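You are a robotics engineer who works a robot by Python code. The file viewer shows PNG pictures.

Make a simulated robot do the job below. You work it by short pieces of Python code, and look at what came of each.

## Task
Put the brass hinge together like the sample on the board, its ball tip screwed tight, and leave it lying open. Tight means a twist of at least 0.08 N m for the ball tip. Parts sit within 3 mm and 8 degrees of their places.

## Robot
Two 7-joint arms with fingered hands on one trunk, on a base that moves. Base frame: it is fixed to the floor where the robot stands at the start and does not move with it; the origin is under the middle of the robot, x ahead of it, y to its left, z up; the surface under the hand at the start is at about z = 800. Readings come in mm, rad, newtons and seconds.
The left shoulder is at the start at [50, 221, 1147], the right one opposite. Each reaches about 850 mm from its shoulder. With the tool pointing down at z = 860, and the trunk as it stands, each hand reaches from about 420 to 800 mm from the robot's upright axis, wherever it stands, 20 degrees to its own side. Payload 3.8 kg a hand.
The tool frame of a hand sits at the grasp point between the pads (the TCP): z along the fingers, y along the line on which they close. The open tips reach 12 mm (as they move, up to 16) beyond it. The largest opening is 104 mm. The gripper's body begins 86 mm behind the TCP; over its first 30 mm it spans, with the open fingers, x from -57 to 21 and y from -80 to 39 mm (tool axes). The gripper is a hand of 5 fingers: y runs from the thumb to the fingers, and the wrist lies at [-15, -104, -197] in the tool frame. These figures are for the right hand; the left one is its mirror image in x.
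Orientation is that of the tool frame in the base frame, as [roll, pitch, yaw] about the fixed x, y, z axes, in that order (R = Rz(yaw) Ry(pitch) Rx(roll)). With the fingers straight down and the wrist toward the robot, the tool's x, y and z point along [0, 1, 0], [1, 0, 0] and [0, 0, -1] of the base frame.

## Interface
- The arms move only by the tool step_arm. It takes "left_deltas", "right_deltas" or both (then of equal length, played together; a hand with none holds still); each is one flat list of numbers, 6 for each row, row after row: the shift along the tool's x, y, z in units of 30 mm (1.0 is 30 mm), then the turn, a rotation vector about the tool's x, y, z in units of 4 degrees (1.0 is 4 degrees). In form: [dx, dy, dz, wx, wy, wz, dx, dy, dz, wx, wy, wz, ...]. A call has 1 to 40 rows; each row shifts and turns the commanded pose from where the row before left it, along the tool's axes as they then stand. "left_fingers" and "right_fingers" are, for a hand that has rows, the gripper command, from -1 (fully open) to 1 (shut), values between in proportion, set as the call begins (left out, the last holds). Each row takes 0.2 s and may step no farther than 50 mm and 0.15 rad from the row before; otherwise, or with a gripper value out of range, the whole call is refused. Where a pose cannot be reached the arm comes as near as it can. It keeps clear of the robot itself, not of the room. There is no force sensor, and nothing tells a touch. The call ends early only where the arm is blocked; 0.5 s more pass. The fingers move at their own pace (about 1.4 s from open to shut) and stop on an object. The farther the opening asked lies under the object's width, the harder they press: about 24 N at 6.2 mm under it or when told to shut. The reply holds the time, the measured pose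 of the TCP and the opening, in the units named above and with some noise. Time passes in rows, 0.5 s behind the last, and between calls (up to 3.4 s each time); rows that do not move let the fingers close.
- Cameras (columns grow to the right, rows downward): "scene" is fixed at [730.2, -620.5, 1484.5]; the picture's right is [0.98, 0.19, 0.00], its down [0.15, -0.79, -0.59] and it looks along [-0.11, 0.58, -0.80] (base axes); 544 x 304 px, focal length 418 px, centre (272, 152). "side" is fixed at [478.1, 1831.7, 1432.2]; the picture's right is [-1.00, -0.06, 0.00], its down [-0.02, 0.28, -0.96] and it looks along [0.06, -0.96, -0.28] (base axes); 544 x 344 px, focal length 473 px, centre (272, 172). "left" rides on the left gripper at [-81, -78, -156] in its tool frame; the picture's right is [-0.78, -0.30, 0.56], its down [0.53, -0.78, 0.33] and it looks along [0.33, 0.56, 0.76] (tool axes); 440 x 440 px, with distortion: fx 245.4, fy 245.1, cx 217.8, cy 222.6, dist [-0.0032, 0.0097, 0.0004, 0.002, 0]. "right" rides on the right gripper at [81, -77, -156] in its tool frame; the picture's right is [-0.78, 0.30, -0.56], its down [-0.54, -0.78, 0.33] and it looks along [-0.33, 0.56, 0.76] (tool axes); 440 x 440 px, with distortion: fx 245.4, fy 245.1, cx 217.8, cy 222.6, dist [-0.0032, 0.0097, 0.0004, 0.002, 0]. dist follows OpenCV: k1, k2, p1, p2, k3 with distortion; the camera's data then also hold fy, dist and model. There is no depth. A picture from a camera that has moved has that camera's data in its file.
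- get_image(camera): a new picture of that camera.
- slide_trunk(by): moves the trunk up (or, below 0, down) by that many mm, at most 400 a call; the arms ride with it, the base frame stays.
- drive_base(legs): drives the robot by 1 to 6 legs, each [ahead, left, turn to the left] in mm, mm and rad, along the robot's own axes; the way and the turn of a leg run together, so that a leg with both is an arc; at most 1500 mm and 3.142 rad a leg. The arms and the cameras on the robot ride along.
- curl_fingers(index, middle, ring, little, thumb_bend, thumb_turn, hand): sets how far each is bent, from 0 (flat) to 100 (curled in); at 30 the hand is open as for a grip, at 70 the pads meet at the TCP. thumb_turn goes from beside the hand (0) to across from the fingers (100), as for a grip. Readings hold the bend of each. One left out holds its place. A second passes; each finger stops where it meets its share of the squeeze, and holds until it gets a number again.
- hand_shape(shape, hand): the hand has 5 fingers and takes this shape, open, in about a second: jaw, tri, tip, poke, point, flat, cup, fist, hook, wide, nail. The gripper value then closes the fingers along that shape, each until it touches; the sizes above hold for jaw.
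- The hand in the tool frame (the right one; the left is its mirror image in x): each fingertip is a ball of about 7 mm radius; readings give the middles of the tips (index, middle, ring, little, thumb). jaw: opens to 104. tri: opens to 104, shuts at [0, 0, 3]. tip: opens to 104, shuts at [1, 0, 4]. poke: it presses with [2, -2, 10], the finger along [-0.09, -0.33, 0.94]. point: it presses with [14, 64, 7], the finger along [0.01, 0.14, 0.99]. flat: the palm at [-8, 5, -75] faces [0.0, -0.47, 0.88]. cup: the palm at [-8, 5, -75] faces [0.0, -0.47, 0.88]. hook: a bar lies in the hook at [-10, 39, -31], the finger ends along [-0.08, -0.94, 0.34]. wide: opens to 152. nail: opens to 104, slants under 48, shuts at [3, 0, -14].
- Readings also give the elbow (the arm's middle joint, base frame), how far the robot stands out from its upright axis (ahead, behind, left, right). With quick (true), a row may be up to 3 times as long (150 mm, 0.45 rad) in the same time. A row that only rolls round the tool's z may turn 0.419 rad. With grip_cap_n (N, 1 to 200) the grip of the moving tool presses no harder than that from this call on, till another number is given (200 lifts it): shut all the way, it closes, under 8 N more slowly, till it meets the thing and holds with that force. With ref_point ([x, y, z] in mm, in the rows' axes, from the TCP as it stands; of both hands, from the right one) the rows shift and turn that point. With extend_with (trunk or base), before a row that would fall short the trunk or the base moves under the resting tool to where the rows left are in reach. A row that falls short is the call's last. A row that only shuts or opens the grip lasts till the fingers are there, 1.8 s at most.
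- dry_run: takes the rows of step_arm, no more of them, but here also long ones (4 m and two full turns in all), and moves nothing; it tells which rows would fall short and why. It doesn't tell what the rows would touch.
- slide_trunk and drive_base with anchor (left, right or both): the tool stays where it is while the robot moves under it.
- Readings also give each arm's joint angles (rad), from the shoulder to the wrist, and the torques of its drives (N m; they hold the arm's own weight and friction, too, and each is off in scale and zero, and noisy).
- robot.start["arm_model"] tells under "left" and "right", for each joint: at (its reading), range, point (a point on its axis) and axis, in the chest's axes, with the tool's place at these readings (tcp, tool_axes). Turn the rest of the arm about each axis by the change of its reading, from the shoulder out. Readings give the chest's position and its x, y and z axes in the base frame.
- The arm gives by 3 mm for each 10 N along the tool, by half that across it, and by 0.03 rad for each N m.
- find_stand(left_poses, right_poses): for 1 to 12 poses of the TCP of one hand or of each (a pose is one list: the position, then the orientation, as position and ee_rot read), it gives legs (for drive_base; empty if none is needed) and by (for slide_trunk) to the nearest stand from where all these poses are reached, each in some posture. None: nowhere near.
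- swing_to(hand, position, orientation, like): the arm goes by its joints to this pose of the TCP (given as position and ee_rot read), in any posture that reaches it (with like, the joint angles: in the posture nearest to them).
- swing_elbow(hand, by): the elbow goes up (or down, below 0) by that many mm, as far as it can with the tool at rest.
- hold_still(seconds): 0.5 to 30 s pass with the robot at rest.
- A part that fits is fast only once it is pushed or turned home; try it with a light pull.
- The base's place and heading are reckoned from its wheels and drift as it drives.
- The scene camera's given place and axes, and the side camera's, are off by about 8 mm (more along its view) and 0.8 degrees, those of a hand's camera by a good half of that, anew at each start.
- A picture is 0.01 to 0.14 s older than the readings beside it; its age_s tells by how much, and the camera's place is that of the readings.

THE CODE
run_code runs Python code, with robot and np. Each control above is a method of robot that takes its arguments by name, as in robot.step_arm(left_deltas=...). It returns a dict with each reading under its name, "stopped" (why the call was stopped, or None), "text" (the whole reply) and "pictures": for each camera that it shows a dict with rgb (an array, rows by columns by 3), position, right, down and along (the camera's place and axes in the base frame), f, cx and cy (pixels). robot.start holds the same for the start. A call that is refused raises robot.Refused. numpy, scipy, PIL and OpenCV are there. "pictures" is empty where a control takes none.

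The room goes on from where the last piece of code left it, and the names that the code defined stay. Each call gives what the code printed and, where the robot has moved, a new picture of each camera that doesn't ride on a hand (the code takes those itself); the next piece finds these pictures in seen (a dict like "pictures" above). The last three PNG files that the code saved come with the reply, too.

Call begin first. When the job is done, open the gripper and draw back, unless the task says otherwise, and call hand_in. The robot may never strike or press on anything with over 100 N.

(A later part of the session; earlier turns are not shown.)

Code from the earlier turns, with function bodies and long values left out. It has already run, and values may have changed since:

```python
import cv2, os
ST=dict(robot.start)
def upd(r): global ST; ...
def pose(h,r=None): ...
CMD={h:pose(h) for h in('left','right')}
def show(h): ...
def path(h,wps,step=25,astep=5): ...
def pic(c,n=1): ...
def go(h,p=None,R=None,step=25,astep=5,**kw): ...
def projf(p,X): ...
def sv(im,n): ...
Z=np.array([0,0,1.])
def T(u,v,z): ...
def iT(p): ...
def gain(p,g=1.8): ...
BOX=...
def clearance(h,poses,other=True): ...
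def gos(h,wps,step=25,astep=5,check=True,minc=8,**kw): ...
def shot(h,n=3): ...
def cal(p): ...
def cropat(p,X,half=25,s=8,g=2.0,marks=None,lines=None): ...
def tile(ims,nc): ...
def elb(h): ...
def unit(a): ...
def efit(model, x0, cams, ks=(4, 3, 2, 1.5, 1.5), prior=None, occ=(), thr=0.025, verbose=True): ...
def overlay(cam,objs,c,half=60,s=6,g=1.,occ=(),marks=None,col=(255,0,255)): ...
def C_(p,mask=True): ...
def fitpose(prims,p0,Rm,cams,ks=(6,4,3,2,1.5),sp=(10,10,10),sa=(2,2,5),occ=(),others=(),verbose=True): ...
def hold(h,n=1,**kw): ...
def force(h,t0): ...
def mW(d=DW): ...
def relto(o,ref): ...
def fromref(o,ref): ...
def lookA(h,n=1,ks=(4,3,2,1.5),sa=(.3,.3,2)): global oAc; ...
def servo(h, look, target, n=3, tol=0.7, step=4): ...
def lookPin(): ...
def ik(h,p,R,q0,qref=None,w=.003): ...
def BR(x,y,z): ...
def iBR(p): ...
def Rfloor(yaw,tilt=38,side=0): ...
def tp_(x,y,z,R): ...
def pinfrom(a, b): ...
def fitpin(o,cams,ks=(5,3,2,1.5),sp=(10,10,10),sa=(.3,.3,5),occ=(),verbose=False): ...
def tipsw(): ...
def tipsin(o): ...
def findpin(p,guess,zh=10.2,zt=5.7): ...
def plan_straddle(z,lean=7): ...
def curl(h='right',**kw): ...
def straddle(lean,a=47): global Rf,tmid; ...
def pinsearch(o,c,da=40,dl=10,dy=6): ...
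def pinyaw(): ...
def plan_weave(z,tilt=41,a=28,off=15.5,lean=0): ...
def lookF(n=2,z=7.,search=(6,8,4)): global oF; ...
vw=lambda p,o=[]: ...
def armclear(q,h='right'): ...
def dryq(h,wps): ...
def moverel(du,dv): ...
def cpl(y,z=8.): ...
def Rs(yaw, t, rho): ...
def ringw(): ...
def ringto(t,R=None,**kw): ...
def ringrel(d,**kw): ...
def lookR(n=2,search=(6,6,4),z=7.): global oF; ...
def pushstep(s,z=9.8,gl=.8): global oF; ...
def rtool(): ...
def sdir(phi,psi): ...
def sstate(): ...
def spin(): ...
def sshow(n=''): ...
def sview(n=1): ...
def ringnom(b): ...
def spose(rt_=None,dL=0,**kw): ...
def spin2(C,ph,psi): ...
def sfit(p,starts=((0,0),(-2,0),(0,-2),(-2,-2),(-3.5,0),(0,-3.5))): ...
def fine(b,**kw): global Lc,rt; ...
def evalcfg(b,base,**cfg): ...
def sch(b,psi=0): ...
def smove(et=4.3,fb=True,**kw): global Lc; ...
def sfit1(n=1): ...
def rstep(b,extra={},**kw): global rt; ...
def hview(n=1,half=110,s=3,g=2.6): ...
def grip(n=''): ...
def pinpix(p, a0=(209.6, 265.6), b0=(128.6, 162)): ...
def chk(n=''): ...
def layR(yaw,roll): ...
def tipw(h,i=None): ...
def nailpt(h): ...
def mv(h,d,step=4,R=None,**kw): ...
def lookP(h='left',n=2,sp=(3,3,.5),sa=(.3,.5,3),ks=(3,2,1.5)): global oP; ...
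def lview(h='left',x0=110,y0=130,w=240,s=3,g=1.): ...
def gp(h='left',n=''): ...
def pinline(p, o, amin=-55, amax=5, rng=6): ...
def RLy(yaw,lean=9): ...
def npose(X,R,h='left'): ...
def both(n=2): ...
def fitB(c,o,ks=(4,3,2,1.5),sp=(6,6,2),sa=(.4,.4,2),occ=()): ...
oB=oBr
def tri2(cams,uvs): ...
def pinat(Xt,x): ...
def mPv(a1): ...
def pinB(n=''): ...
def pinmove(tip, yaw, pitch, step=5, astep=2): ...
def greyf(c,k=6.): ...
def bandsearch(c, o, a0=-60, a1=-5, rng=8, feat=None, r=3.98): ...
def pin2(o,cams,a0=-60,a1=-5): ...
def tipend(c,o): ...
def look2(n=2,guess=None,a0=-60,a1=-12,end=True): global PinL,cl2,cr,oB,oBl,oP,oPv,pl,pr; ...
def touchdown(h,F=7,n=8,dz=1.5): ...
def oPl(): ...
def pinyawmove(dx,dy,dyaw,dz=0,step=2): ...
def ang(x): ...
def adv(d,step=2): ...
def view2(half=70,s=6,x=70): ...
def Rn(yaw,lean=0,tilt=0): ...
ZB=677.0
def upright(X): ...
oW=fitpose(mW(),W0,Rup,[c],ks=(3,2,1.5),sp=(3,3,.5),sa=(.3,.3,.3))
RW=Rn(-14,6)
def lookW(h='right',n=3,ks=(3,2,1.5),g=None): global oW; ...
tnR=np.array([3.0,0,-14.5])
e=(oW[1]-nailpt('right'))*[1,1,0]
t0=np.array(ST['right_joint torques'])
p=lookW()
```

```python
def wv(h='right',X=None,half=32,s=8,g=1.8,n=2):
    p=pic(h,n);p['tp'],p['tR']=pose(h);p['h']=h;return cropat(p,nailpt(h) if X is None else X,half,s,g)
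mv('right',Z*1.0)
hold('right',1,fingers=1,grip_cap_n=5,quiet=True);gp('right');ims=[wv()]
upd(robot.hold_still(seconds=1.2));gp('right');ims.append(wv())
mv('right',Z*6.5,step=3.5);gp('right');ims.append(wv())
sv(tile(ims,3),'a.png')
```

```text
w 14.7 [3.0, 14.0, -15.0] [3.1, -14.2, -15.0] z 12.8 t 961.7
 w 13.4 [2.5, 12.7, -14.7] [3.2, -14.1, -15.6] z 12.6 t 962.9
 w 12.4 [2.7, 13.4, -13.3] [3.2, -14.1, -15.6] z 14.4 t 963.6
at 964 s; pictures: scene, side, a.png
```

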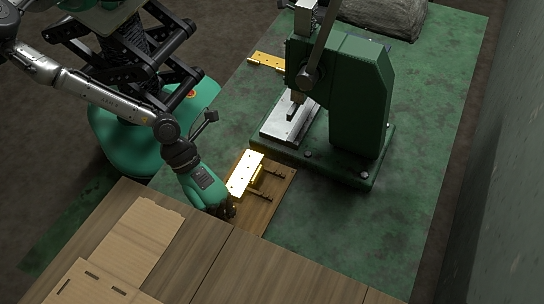

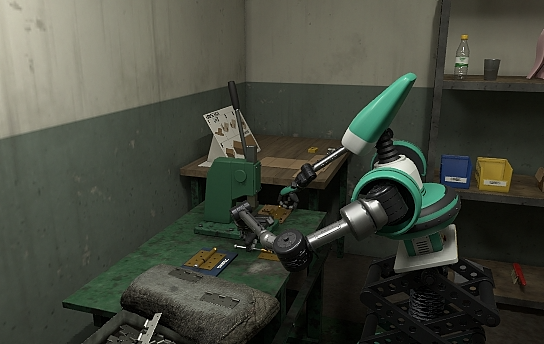

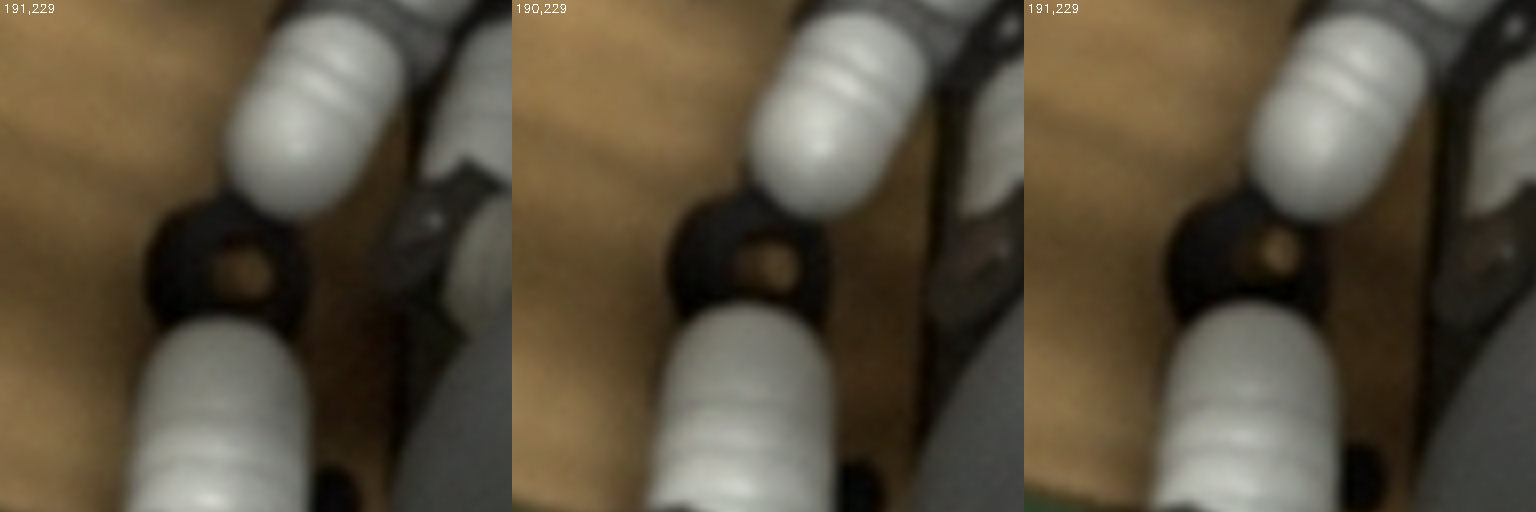

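```python
import inspect
print(BOX)
show('left');show('right')
gp('right');gp('left')
sv(wv('right',half=40,s=8),'a.png')
p=pic('left');sv(cv2.resize(p['rgb'],None,fx=2,fy=2),'b.png')
p=pic('scene');sv(cv2.resize(p['rgb'],None,fx=2,fy=2),'c.png')
```

```text
{'green': ([387, -103, 600], [985, 1300, 675]), 'wood': ([380, -900, 755], [1145, -136, 802]), 'pbase': ([546, 120, 670], [847, 310, 702]), 'anvil': ([558, 132, 670], [660, 298, 717]), 'phead': ([595, 170, 810], [830, 260, 968]), 'pcol': ([700, 170, 670], [835, 260, 968]), 'ram': ([600, 160, 715], [665, 270, 815]), 'ramtop': ([600, 190, 960], [660, 245, 1030]), 'hub': ([635, 120, 880], [700, 175, 950]), 'lever': ([640, 125, 950], [760, 160, 1230]), 'bag': ([310, 660, 600], [960, 1050, 790]), 'wall': ([1030, -136, 0], [1200, 2000, 2000]), 'poster': ([850, -600, 800], [1145, -170, 1100]), 'leg': ([401, -110, 0], [460, -39, 660]), 'bar': ([354, -112, 465], [400, 800, 510]), 'floor': ([-2000, -2000, -100], [2000, 2000, 0])}
left pos [655.4 218.3 665. ] err [-0.367  1.877  0.621] aerr [ 0.203 -0.03  -0.158] w 2.8 q [ 1.377  0.464 -1.103  1.391  1.454 -1.141 -0.846] t 963.6
right pos [ 531.5 -220.2  670. ] err [ 0.319  1.556 -3.189] aerr [0.012 0.292 0.336] w 12.4 q [-0.511  2.023  0.339  1.721  1.028 -0.6    1.126] t 963.6
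 w 12.4 [2.7, 13.4, -13.3] [3.2, -14.1, -15.6] z 14.4 t 963.6
 w 2.8 [-3.5, 6.7, -13.7] [-3.1, -9.3, -14.7] z 9.5 t 963.6
at 964 s; pictures: a.png, b.png, c.png
```

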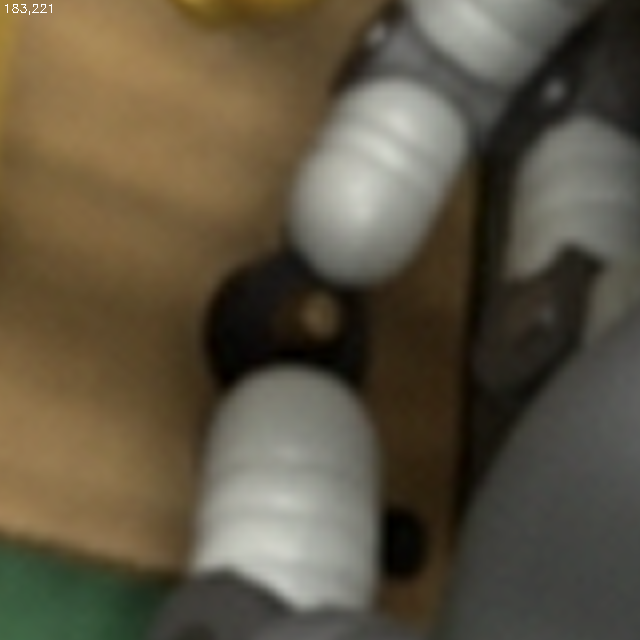

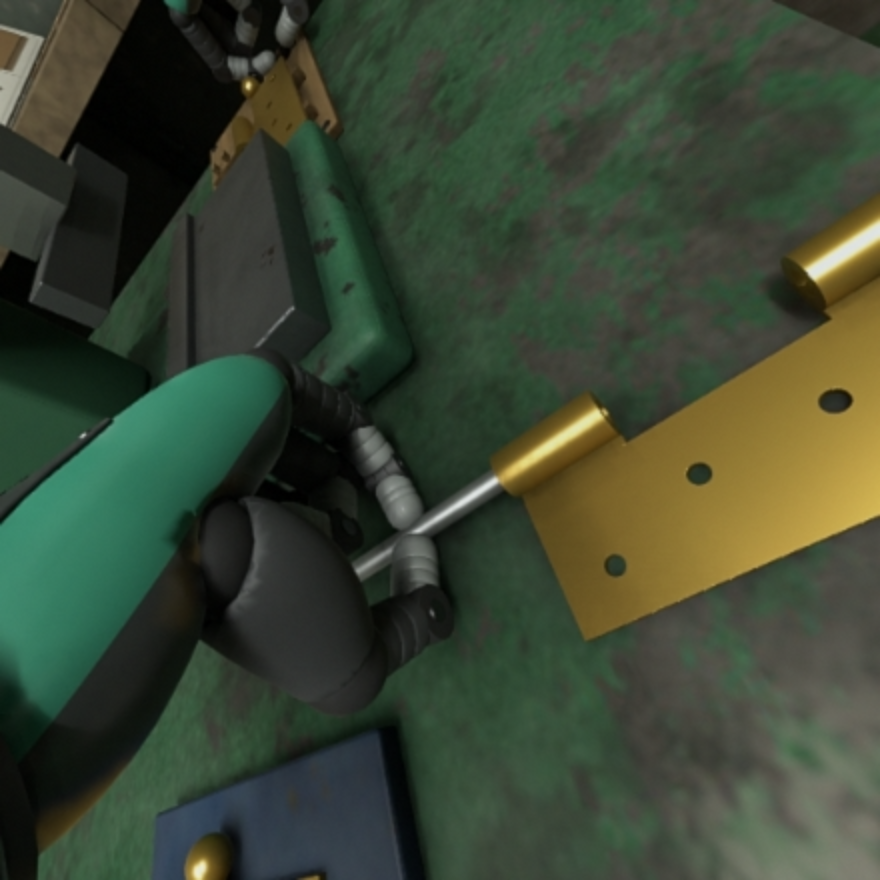

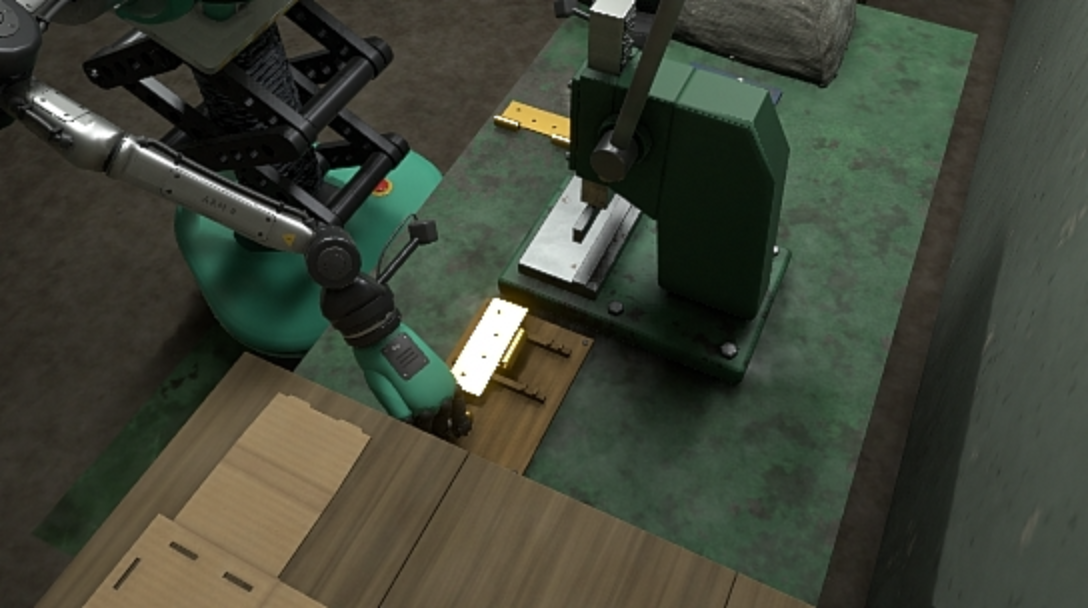

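```python
ims=[wv('right',half=30,s=7)]
for k in range(3):
    mv('right',Z*3,step=3);gp('right');print((pose('right')[0]-CMD['right'][0]).round(1))
    ims.append(wv('right',half=30,s=7))
    if ST['right_width']<9: break
sv(tile(ims,4),'a.png')
```

```text
w 11.2 [2.7, 12.1, -13.4] [3.1, -12.6, -15.4] z 18.3 t 964.2
[ 0.3  0.9 -2.3]
 w 10.4 [3.4, 12.4, -12.6] [2.3, -13.3, -14.5] z 20.1 t 964.9
[ 0.6  1.  -3.5]
 w 10.5 [3.5, 11.9, -14.2] [2.1, -13.4, -15.1] z 23.7 t 965.6
[ 0.8  1.3 -2.9]
at 966 s; pictures: scene, side, a.png
```

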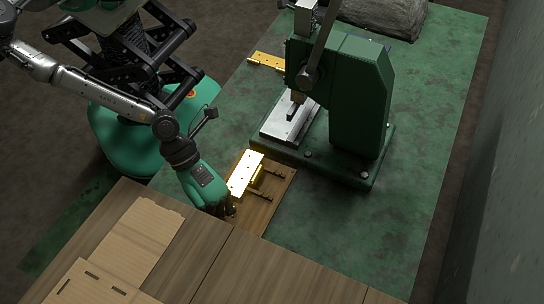

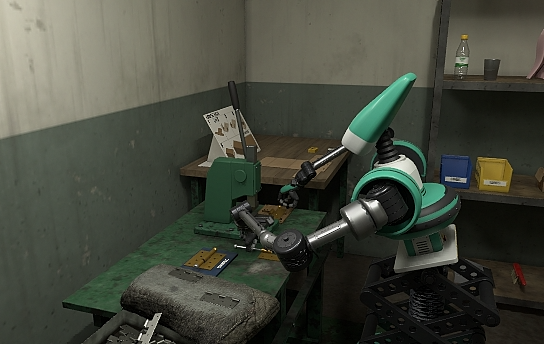

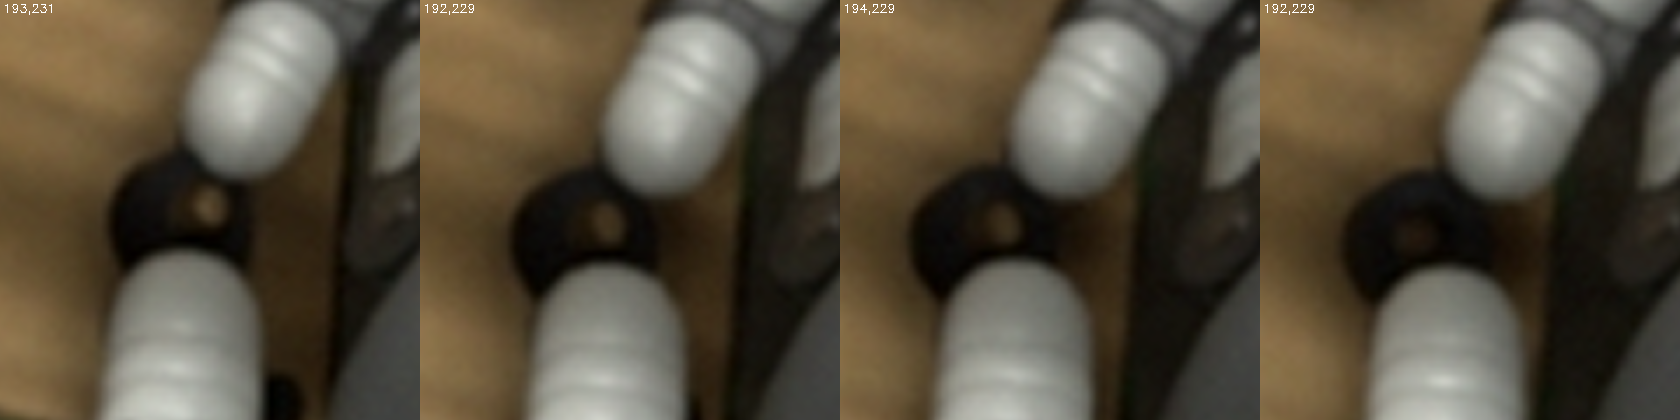

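```python
ims=[]
for k in range(3):
    upd(robot.hold_still(seconds=1.5));gp('right')
p=shot('right',4)
c=C_(p,False)
g=(mW(),nailpt('right')-Z*3,oW[2])
o=fitpose(mW(),g[1],g[2],[c],ks=(5,3,2,1.5),sp=(3,3,3),sa=(8,8,8),verbose=True)
print('washer rel nail (tool)',((o[1]-nailpt('right'))@pose('right')[1]).round(1),'axis',(o[2][:,0]@pose('right')[1]).round(2), 'z',o[1][2]-ZB)
pl_=shot('left',3)
sv(tile([overlay(c,[o],o[1],25,12,2.2),cropat(p,o[1],25,12,2.5),cropat(pl_,o[1],20,15,1.5)],3),'a.png')
```

```text
w 10.6 [3.5, 11.9, -14.2] [2.1, -13.4, -15.1] z 23.5 t 967.1
 w 10.6 [3.5, 11.9, -14.2] [2.1, -13.4, -15.1] z 23.5 t 968.6
 w 10.6 [3.5, 11.9, -14.2] [2.1, -13.4, -15.1] z 23.5 t 970.1
fit n 32 med 0.19 inl 0.75 x [ 0.206 -0.835  0.846 -3.302  0.152  0.185] sd [0.517 0.871 1.075 2.867 3.369 3.988]
washer rel nail (tool) [-0.5  0.4  2.2] axis [-0.05 -0.02 -1.  ] z 14.042121804521003
at 971 s; pictures: scene, side, a.png
```

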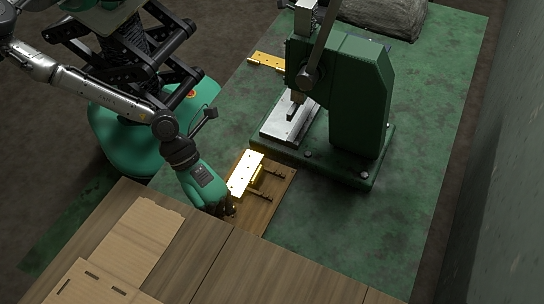

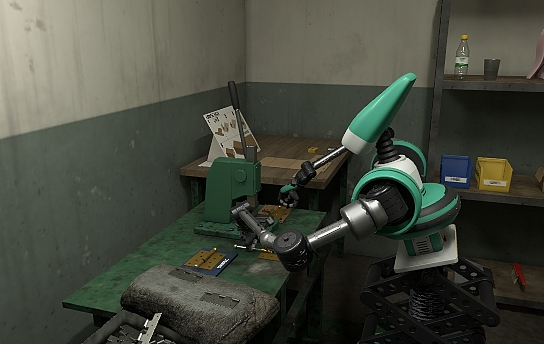

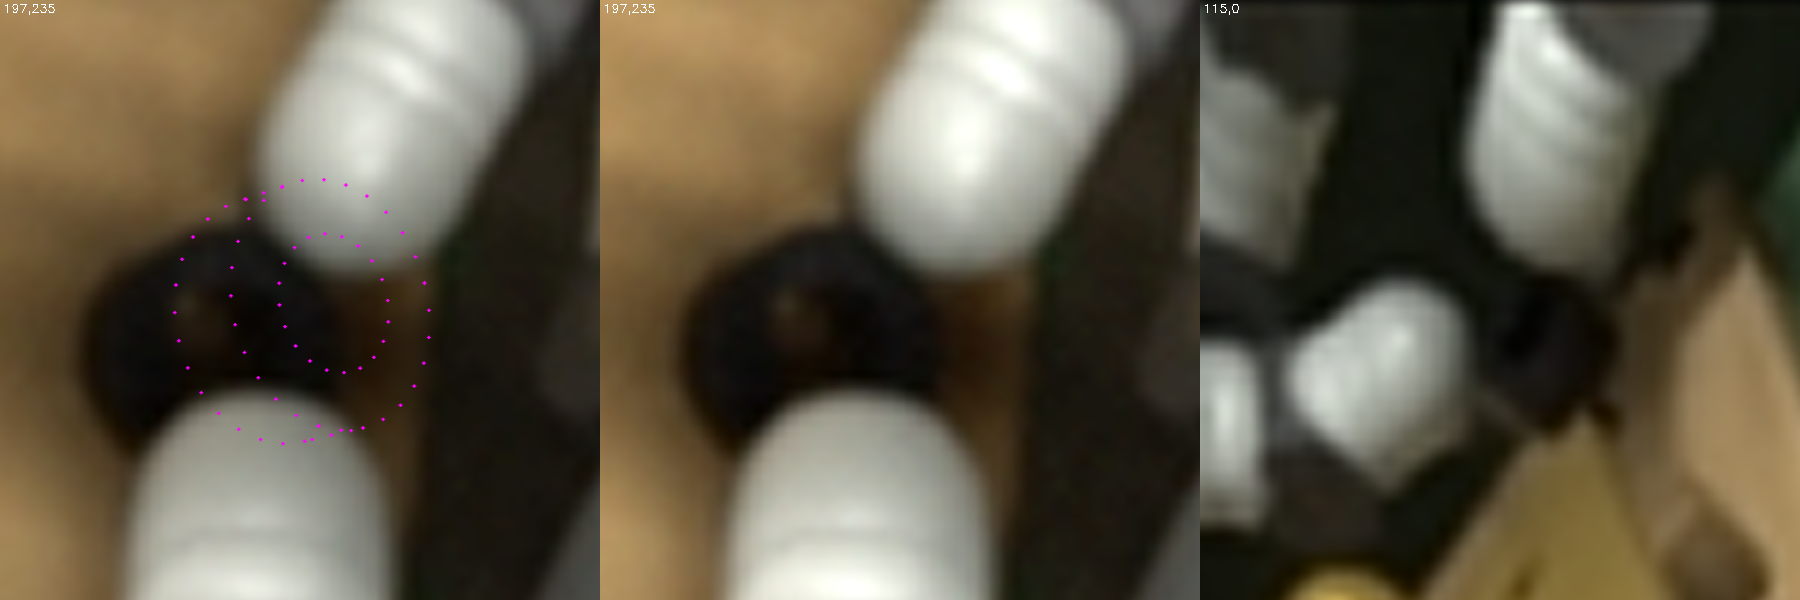

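```python
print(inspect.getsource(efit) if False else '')
Rt_=pose('right')[1]
outs=[];ims=[]
for dx,dz in [(0,8),(2,5),(4,2)]:
    g0=nailpt('right')+Rt_@np.array([dx,0,dz])
    o=fitpose(mW(),g0,oW[2],[c],ks=(3,2,1.5,1.2),sp=(1.5,1.5,1.5),sa=(15,15,15),verbose=True)
    print('washer rel nail (tool)',((o[1]-nailpt('right'))@Rt_).round(1),'axis',(o[2][:,0]@Rt_).round(2), 'z',o[1][2]-ZB)
    ims.append(overlay(c,[o],o[1],22,13,3.5));outs.append(o)
sv(tile(ims,3),'a.png')
sv(cropat(p,outs[1][1],22,16,5),'b.png')
```

```text
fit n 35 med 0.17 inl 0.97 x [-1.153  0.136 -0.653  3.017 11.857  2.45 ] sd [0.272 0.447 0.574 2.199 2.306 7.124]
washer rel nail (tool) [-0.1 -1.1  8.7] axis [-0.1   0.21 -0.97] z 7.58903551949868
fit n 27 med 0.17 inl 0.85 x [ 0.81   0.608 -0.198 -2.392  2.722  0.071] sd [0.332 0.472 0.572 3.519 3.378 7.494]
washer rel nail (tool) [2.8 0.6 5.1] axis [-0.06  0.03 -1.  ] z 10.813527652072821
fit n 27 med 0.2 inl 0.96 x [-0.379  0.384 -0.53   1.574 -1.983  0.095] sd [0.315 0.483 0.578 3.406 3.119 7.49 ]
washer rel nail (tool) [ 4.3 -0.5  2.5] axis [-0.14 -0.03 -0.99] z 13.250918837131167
at 971 s; pictures: a.png, b.png
```

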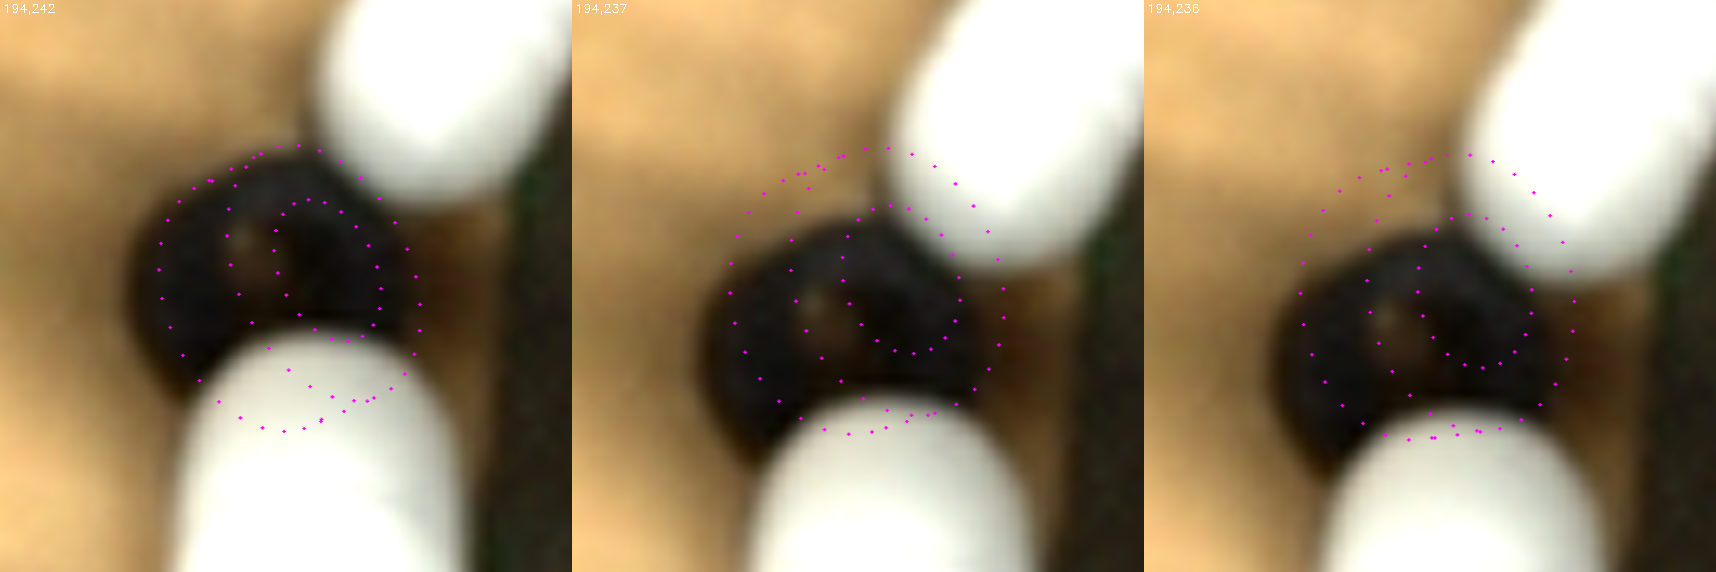

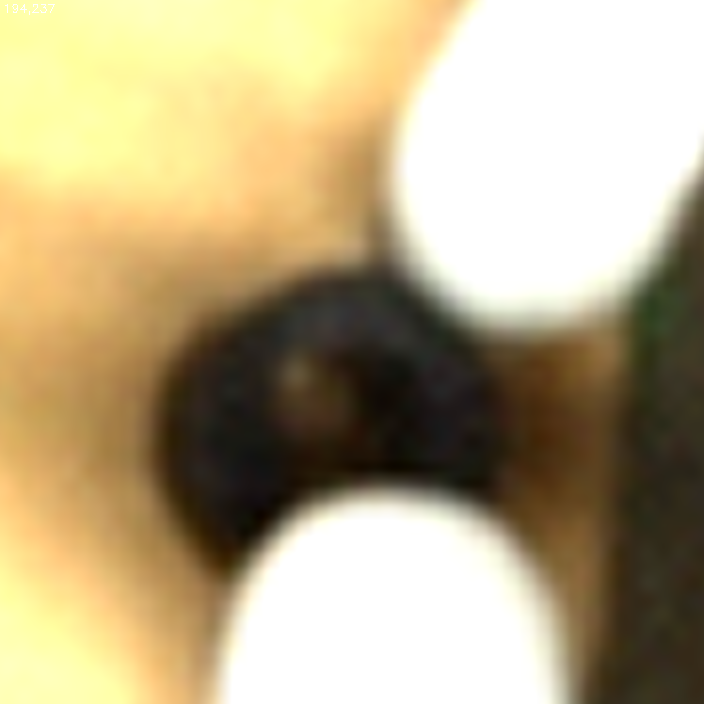

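```python
def circ(cam,X,r,n=40):
    v=unit(X-cam['position']);a=unit(np.cross(v,[0,0,1.]));b=np.cross(v,a);t=np.linspace(0,2*np.pi,n)
    return X+r*(np.cos(t)[:,None]*a+np.sin(t)[:,None]*b)
def tipsv(p,X=None,half=30,s=10,g=2.0,r=6.3,extra=()):
    q=cal(p);T_=p['tp']+p['tips']@p['tR'].T
    return cropat(p,(T_[0]+T_[4])/2 if X is None else X,half,s,g,marks=[T_[0],T_[4]],lines=[circ(q,T_[i],r) for i in (0,4)]+list(extra))
g0=nailpt('right')+Rt_@np.array([1,-1.5,10])
o=fitpose(mW(),g0,oW[2],[c],ks=(3,2,1.5,1.2),sp=(1.5,1.5,1.5),sa=(15,15,15),verbose=True)
print('washer rel nail (tool)',((o[1]-nailpt('right'))@Rt_).round(1),'axis',(o[2][:,0]@Rt_).round(2), 'z',o[1][2]-ZB, iT(o[1]), 'orig',iT(oW[1]))
sv(tile([tipsv(p),overlay(c,[o],o[1],22,13,3.5),tipsv(pl_,g=1.0)],3),'a.png')
```

```text
fit n 42 med 0.17 inl 0.88 x [-0.28  -0.273  0.134 -9.944 -0.387 -0.606] sd [0.257 0.421 0.576 3.615 3.559 7.438]
washer rel nail (tool) [ 0.7 -1.7  9.9] axis [ 0.06 -0.05 -1.  ] z 6.288275313753388 [569.877 -71.718 683.288] orig [571.298 -71.27  679.793]
at 971 s; pictures: a.png
```

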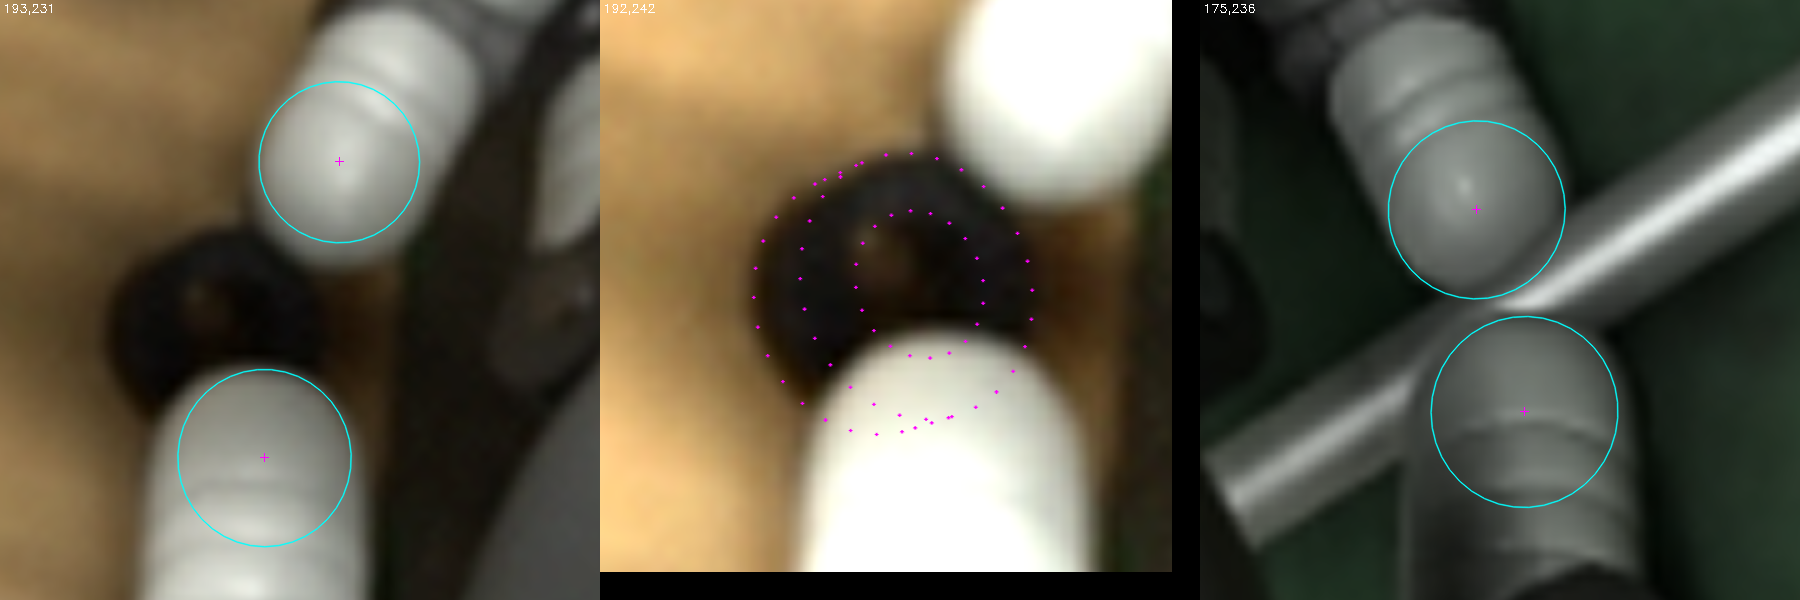

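```python
def fix(h='right',x0=185,y0=228,w=64,s=8,g=3,n=3):
    p=pic(h,n);return cv2.resize(np.ascontiguousarray(gain(p,g)['rgb'][y0:y0+w,x0:x0+w]),None,fx=s,fy=s,interpolation=cv2.INTER_CUBIC)
ims=[fix()]
mv('right',Z*3,step=3);gp('right');ims.append(fix())
sv(tile(ims,2),'a.png')
```

```text
w 10.4 [2.8, 11.0, -13.6] [2.1, -13.4, -15.1] z 27.5 t 971.7
at 972 s; pictures: scene, side, a.png
```

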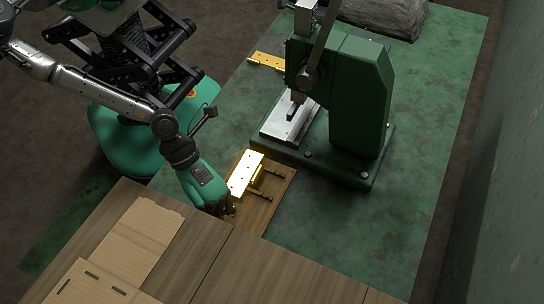

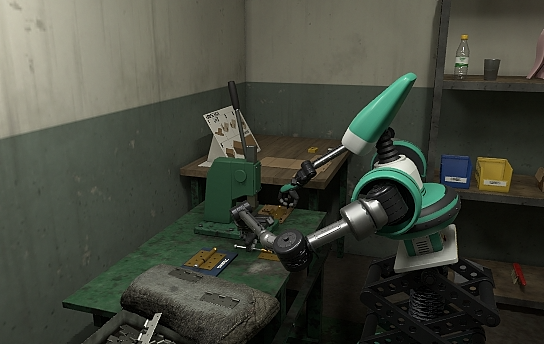

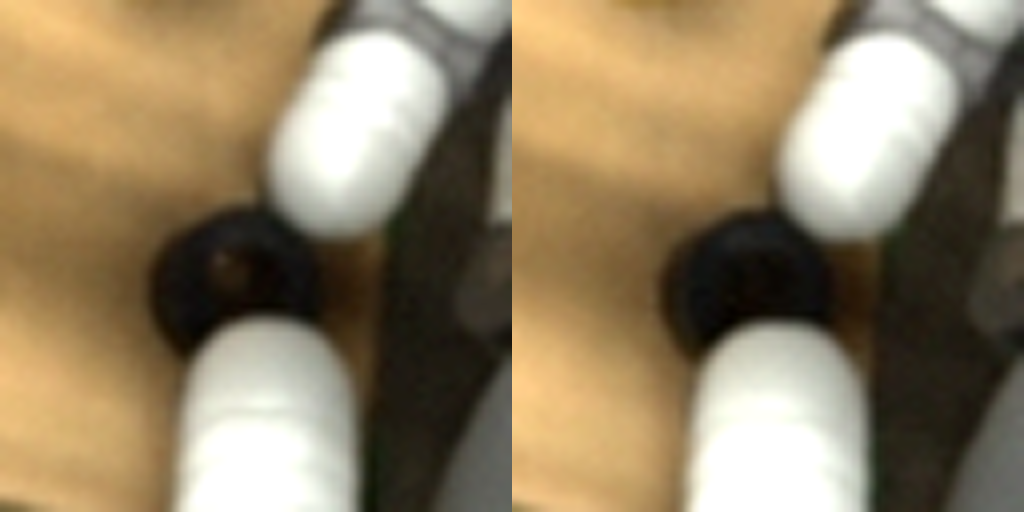

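```python
pl_,p=both(6)
q=cal(pl_);T_=p['tp']+p['tips']@p['tR'].T
Wc=nailpt('right')+pose('right')[1]@np.array([.7,-1.7,9.9])
print(projf(q,Wc),np.linalg.norm(Wc-q['position']))
im=cropat(pl_,Wc,20,22,2.5,marks=[T_[0],T_[4],Wc],lines=[circ(q,T_[i],6.3) for i in (0,4)])
sv(tile([im,cropat(pl_,Wc,20,22,4)],2),'a.png')
print(p['tips'])
```

```text
[[137.63   20.079]] 544.1064339522223
[[  2.8  11.  -13.6]
 [ -8.7  -2.8 -57. ]
 [-24.5  -5.9 -63.7]
 [-37.3  -5.5 -69.6]
 [  2.1 -13.4 -15.1]]
at 972 s; pictures: scene, side, a.png
```

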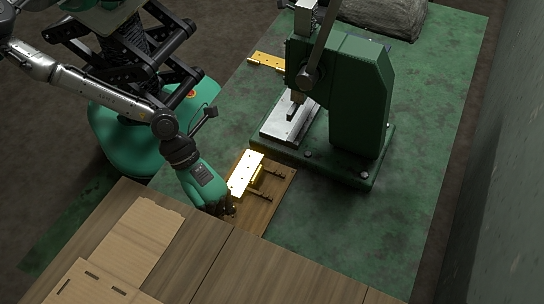

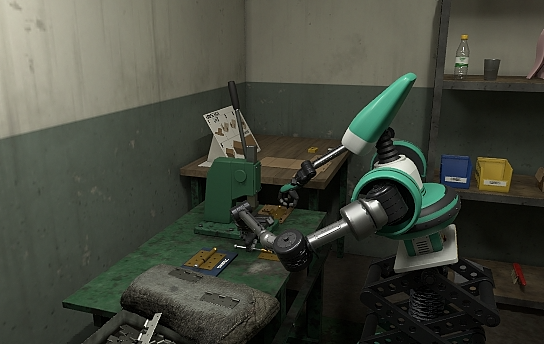

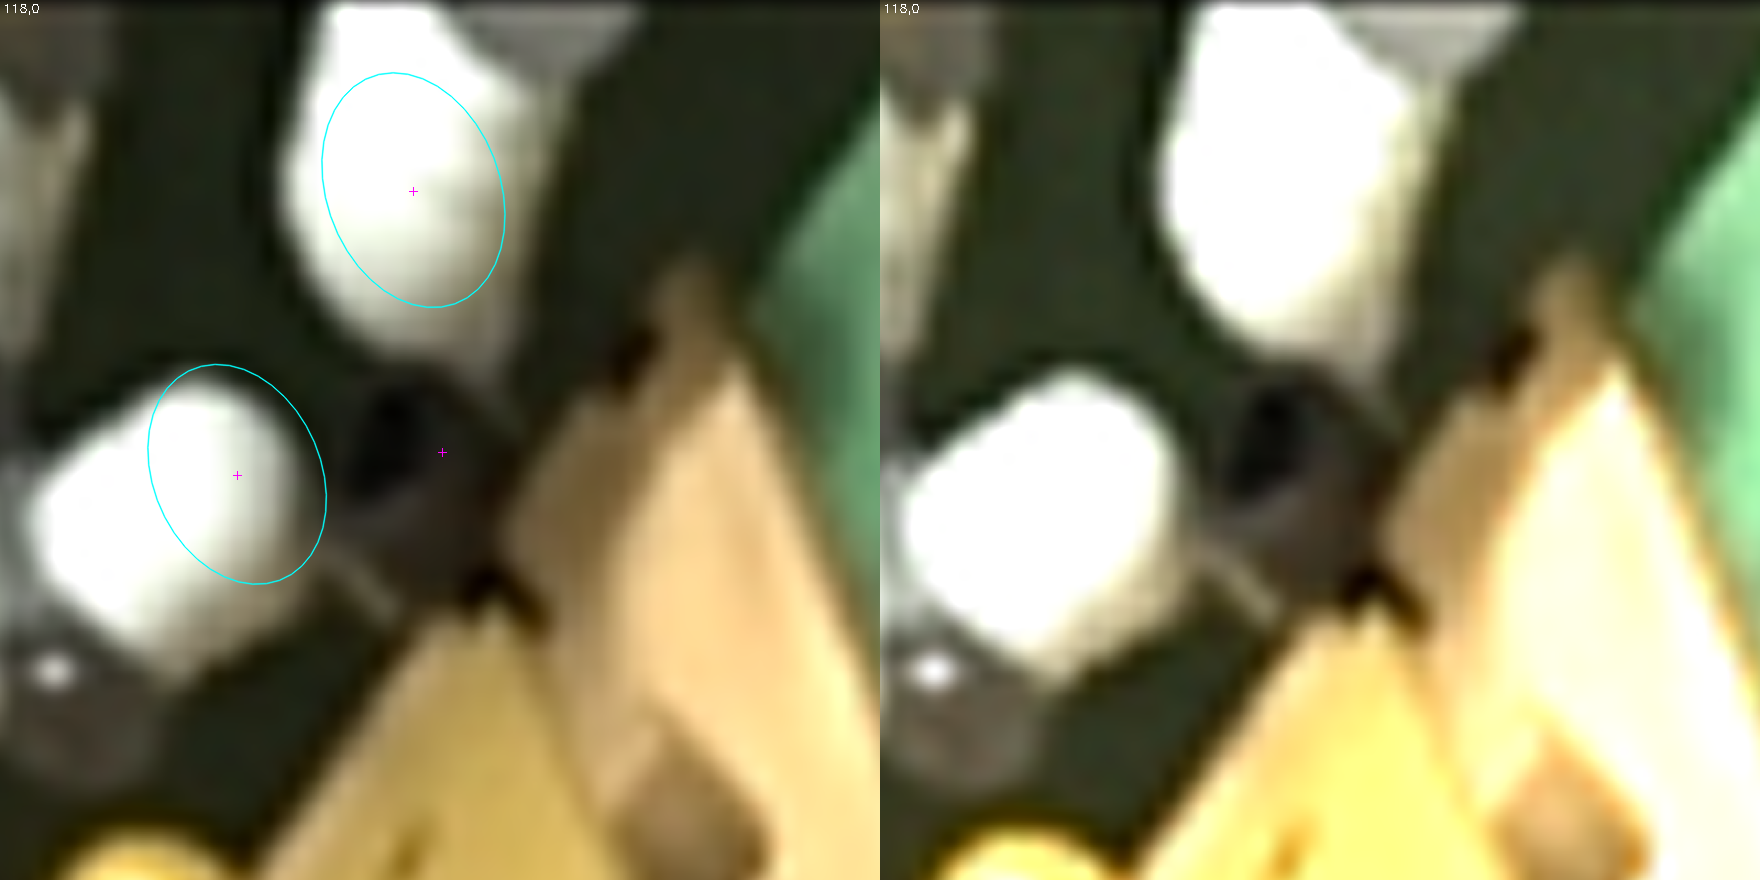

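```python
tW=tnR+np.array([.3,-1.2,9.8])
def wpose(X,R): return (np.array(X)-R@tW,R)
def wpt(): 
    p_,R_=pose('right');return p_+R_@tW
def BP(x,y,z): return oB[1]+oB[2]@np.array([x,y,z],float)
print('washer',iT(wpt()),'B1 face',iT(BP(26.75,0,0)), 'left nail',iT(nailpt('left')))
w0=iT(wpt())
way=[wpose(T(w0[0],w0[1],w0[2]+6),Rn(-14,6)),wpose(T(520,-55,w0[2]+6),Rn(-14,6)),wpose(T(495,0,688),Rn(0,6)),wpose(T(490,150,688),Rn(30,6)),wpose(T(485,280,688),Rn(70,10))]
print(dryq('right',way), clearance('right',path('right',way)))
for yaw in (91,):
  for lean in (10,20,30,40,50):
    for tilt in (0,15):
      w2=way+[wpose(T(485,340,700),Rn(yaw,lean,tilt)),wpose(BP(21,0,20),Rn(yaw,lean,tilt)),wpose(BP(23,0,0),Rn(yaw,lean,tilt))]
      print(yaw,lean,tilt,dryq('right',w2),clearance('right',w2[-2:]))
print(np.array([j['range'] for j in robot.start['arm_model']['right']['joints']]) if 'joints' in robot.start['arm_model']['right'] else robot.start['arm_model']['right'].keys())
```

```text
washer [569.195 -71.947 687.626] B1 face [494.947 380.292 677.618] left nail [572.199 380.372 678.976]
ok (np.float64(5.8), 'wood', 'sphere', 7, 'row', 0)
91 10 0 ok (np.float64(2.1), 'other hand', (np.int64(5), np.int64(4)), 'row', 1)
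91 10 15 ('7, 8', 'row 7: joint 1, 2 at its end (1 is at the shoulder); short by 27.0 mm and 0.0 rad') (np.float64(-3.9), 'other hand', (np.int64(4), np.int64(1)), 'row', 0)
91 20 0 ok (np.float64(16.6), 'other hand', (np.int64(7), np.int64(4)), 'row', 0)
91 20 15 ('7, 8', 'row 7: joint 1, 2 at its end (1 is at the shoulder); short by 14.0 mm and 0.0 rad') (np.float64(-2.9), 'other hand', (np.int64(4), np.int64(1)), 'row', 0)
91 30 0 ok (np.float64(13.9), 'other hand', (np.int64(5), np.int64(1)), 'row', 0)
91 30 15 ('7, 8', 'row 7: joint 1, 2 at its end (1 is at the shoulder); short by 5.0 mm and 0.0 rad') (np.float64(-2.9), 'other hand', (np.int64(5), np.int64(1)), 'row', 0)
91 40 0 ok (np.float64(15.8), 'other hand', (np.int64(5), np.int64(1)), 'row', 0)
91 40 15 ('8', 'row 8: joint 1, 2 at its end (1 is at the shoulder); short by 15.0 mm and 0.0 rad') (np.float64(0.1), 'other hand', (np.int64(5), np.int64(1)), 'row', 0)
91 50 0 ok (np.float64(17.3), 'other hand', (np.int64(7), np.int64(1)), 'row', 0)
91 50 15 ('8', 'row 8: joint 1, 2 at its end (1 is at the shoulder); short by 16.0 mm and 0.0 rad') (np.float64(9.1), 'other hand', (np.int64(5), np.int64(1)), 'row', 0)
dict_keys(['at', 'range', 'point', 'axis', 'slides', 'tcp', 'tool_axes'])
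at 972 s; pictures: scene, side
```

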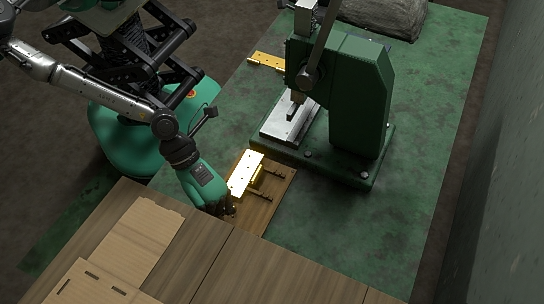

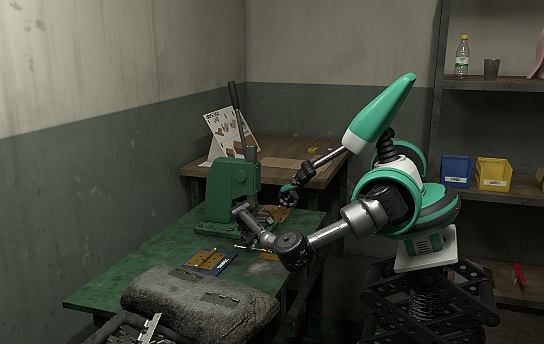

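```python
mv('right',Z*6,step=3);gp('right');ims=[fix()]
gos('right',way[1:2],step=8,astep=3,check=False,quiet=True);gp('right');ims.append(fix())
if ST['right_width']>8:
    gos('right',way[2:4],step=12,astep=3,check=False,quiet=True);gp('right');ims.append(fix())
print(iT(wpt()));elb('right')
sv(tile(ims,3),'a.png')
```

```text
w 9.7 [2.8, 11.0, -13.6] [2.1, -13.4, -15.1] z 33.2 t 972.9
 w 9.7 [2.8, 11.0, -13.6] [2.1, -13.4, -15.1] z 31.3 t 974.8
 w 9.7 [2.8, 11.0, -13.6] [2.1, -13.4, -15.1] z 26.5 t 979.1
[488.849 150.686 686.447]
right shoulder [ 80. 148. 982.] elbow [ 216.  -97. 1069.] wrist [399. 101. 880.] arm clearance (150.2, 'green')
at 979 s; pictures: scene, side, a.png
```

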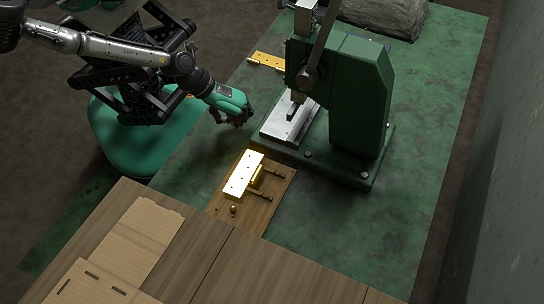

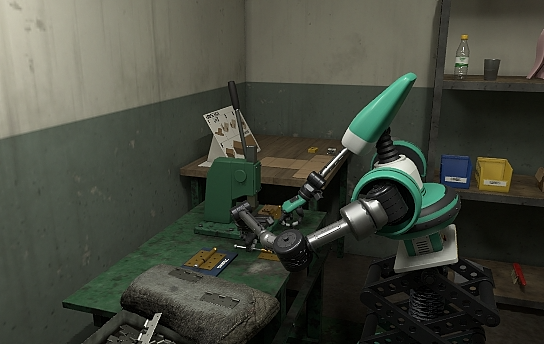

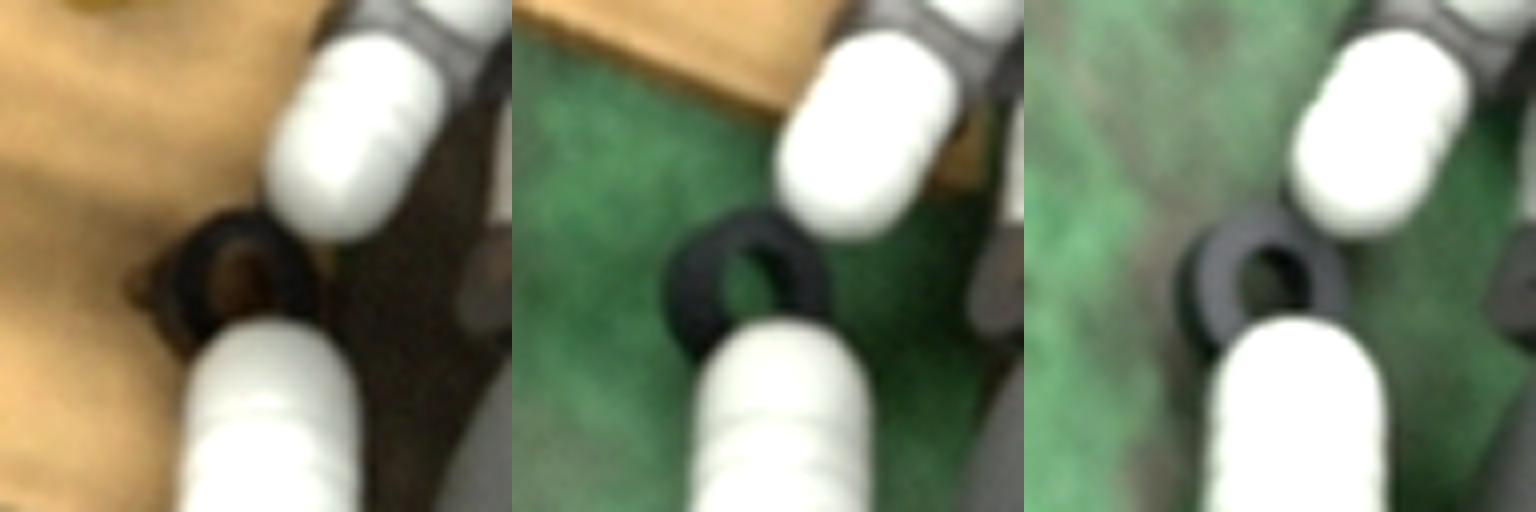

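```python
RW=Rn(91,42)
way2=[wpose(T(485,250,690),Rn(65,20)),wpose(T(485,320,692),RW)]
print(dryq('right',way2),clearance('right',path('right',way2)))
gos('right',way2,step=12,astep=3,check=False,quiet=True);gp('right');elb('right');show('right')
pl,pr=both(2)
sv(tile([cv2.resize(pl['rgb'],None,fx=2,fy=2),cv2.resize(gain(pr,1.6)['rgb'],None,fx=2,fy=2)],2),'a.png')
```

```text
ok (np.float64(19.1), 'anvil', 'sphere', 7, 'row', 0)
 w 9.8 [3.8, 11.2, -13.8] [3.0, -14.3, -13.9] z 28.0 t 984.5
right shoulder [ 80. 148. 982.] elbow [ 295.  -44. 1033.] wrist [371. 216. 846.] arm clearance (116.9, 'green')
right pos [557.5 185.9 688.9] err [ 0.483  2.521 -1.815] aerr [ 0.371  0.145 -0.01 ] w 9.8 q [-0.88   2.354  0.759  2.229  0.082 -0.429  0.653] t 984.5
at 985 s; pictures: scene, side, a.png
```

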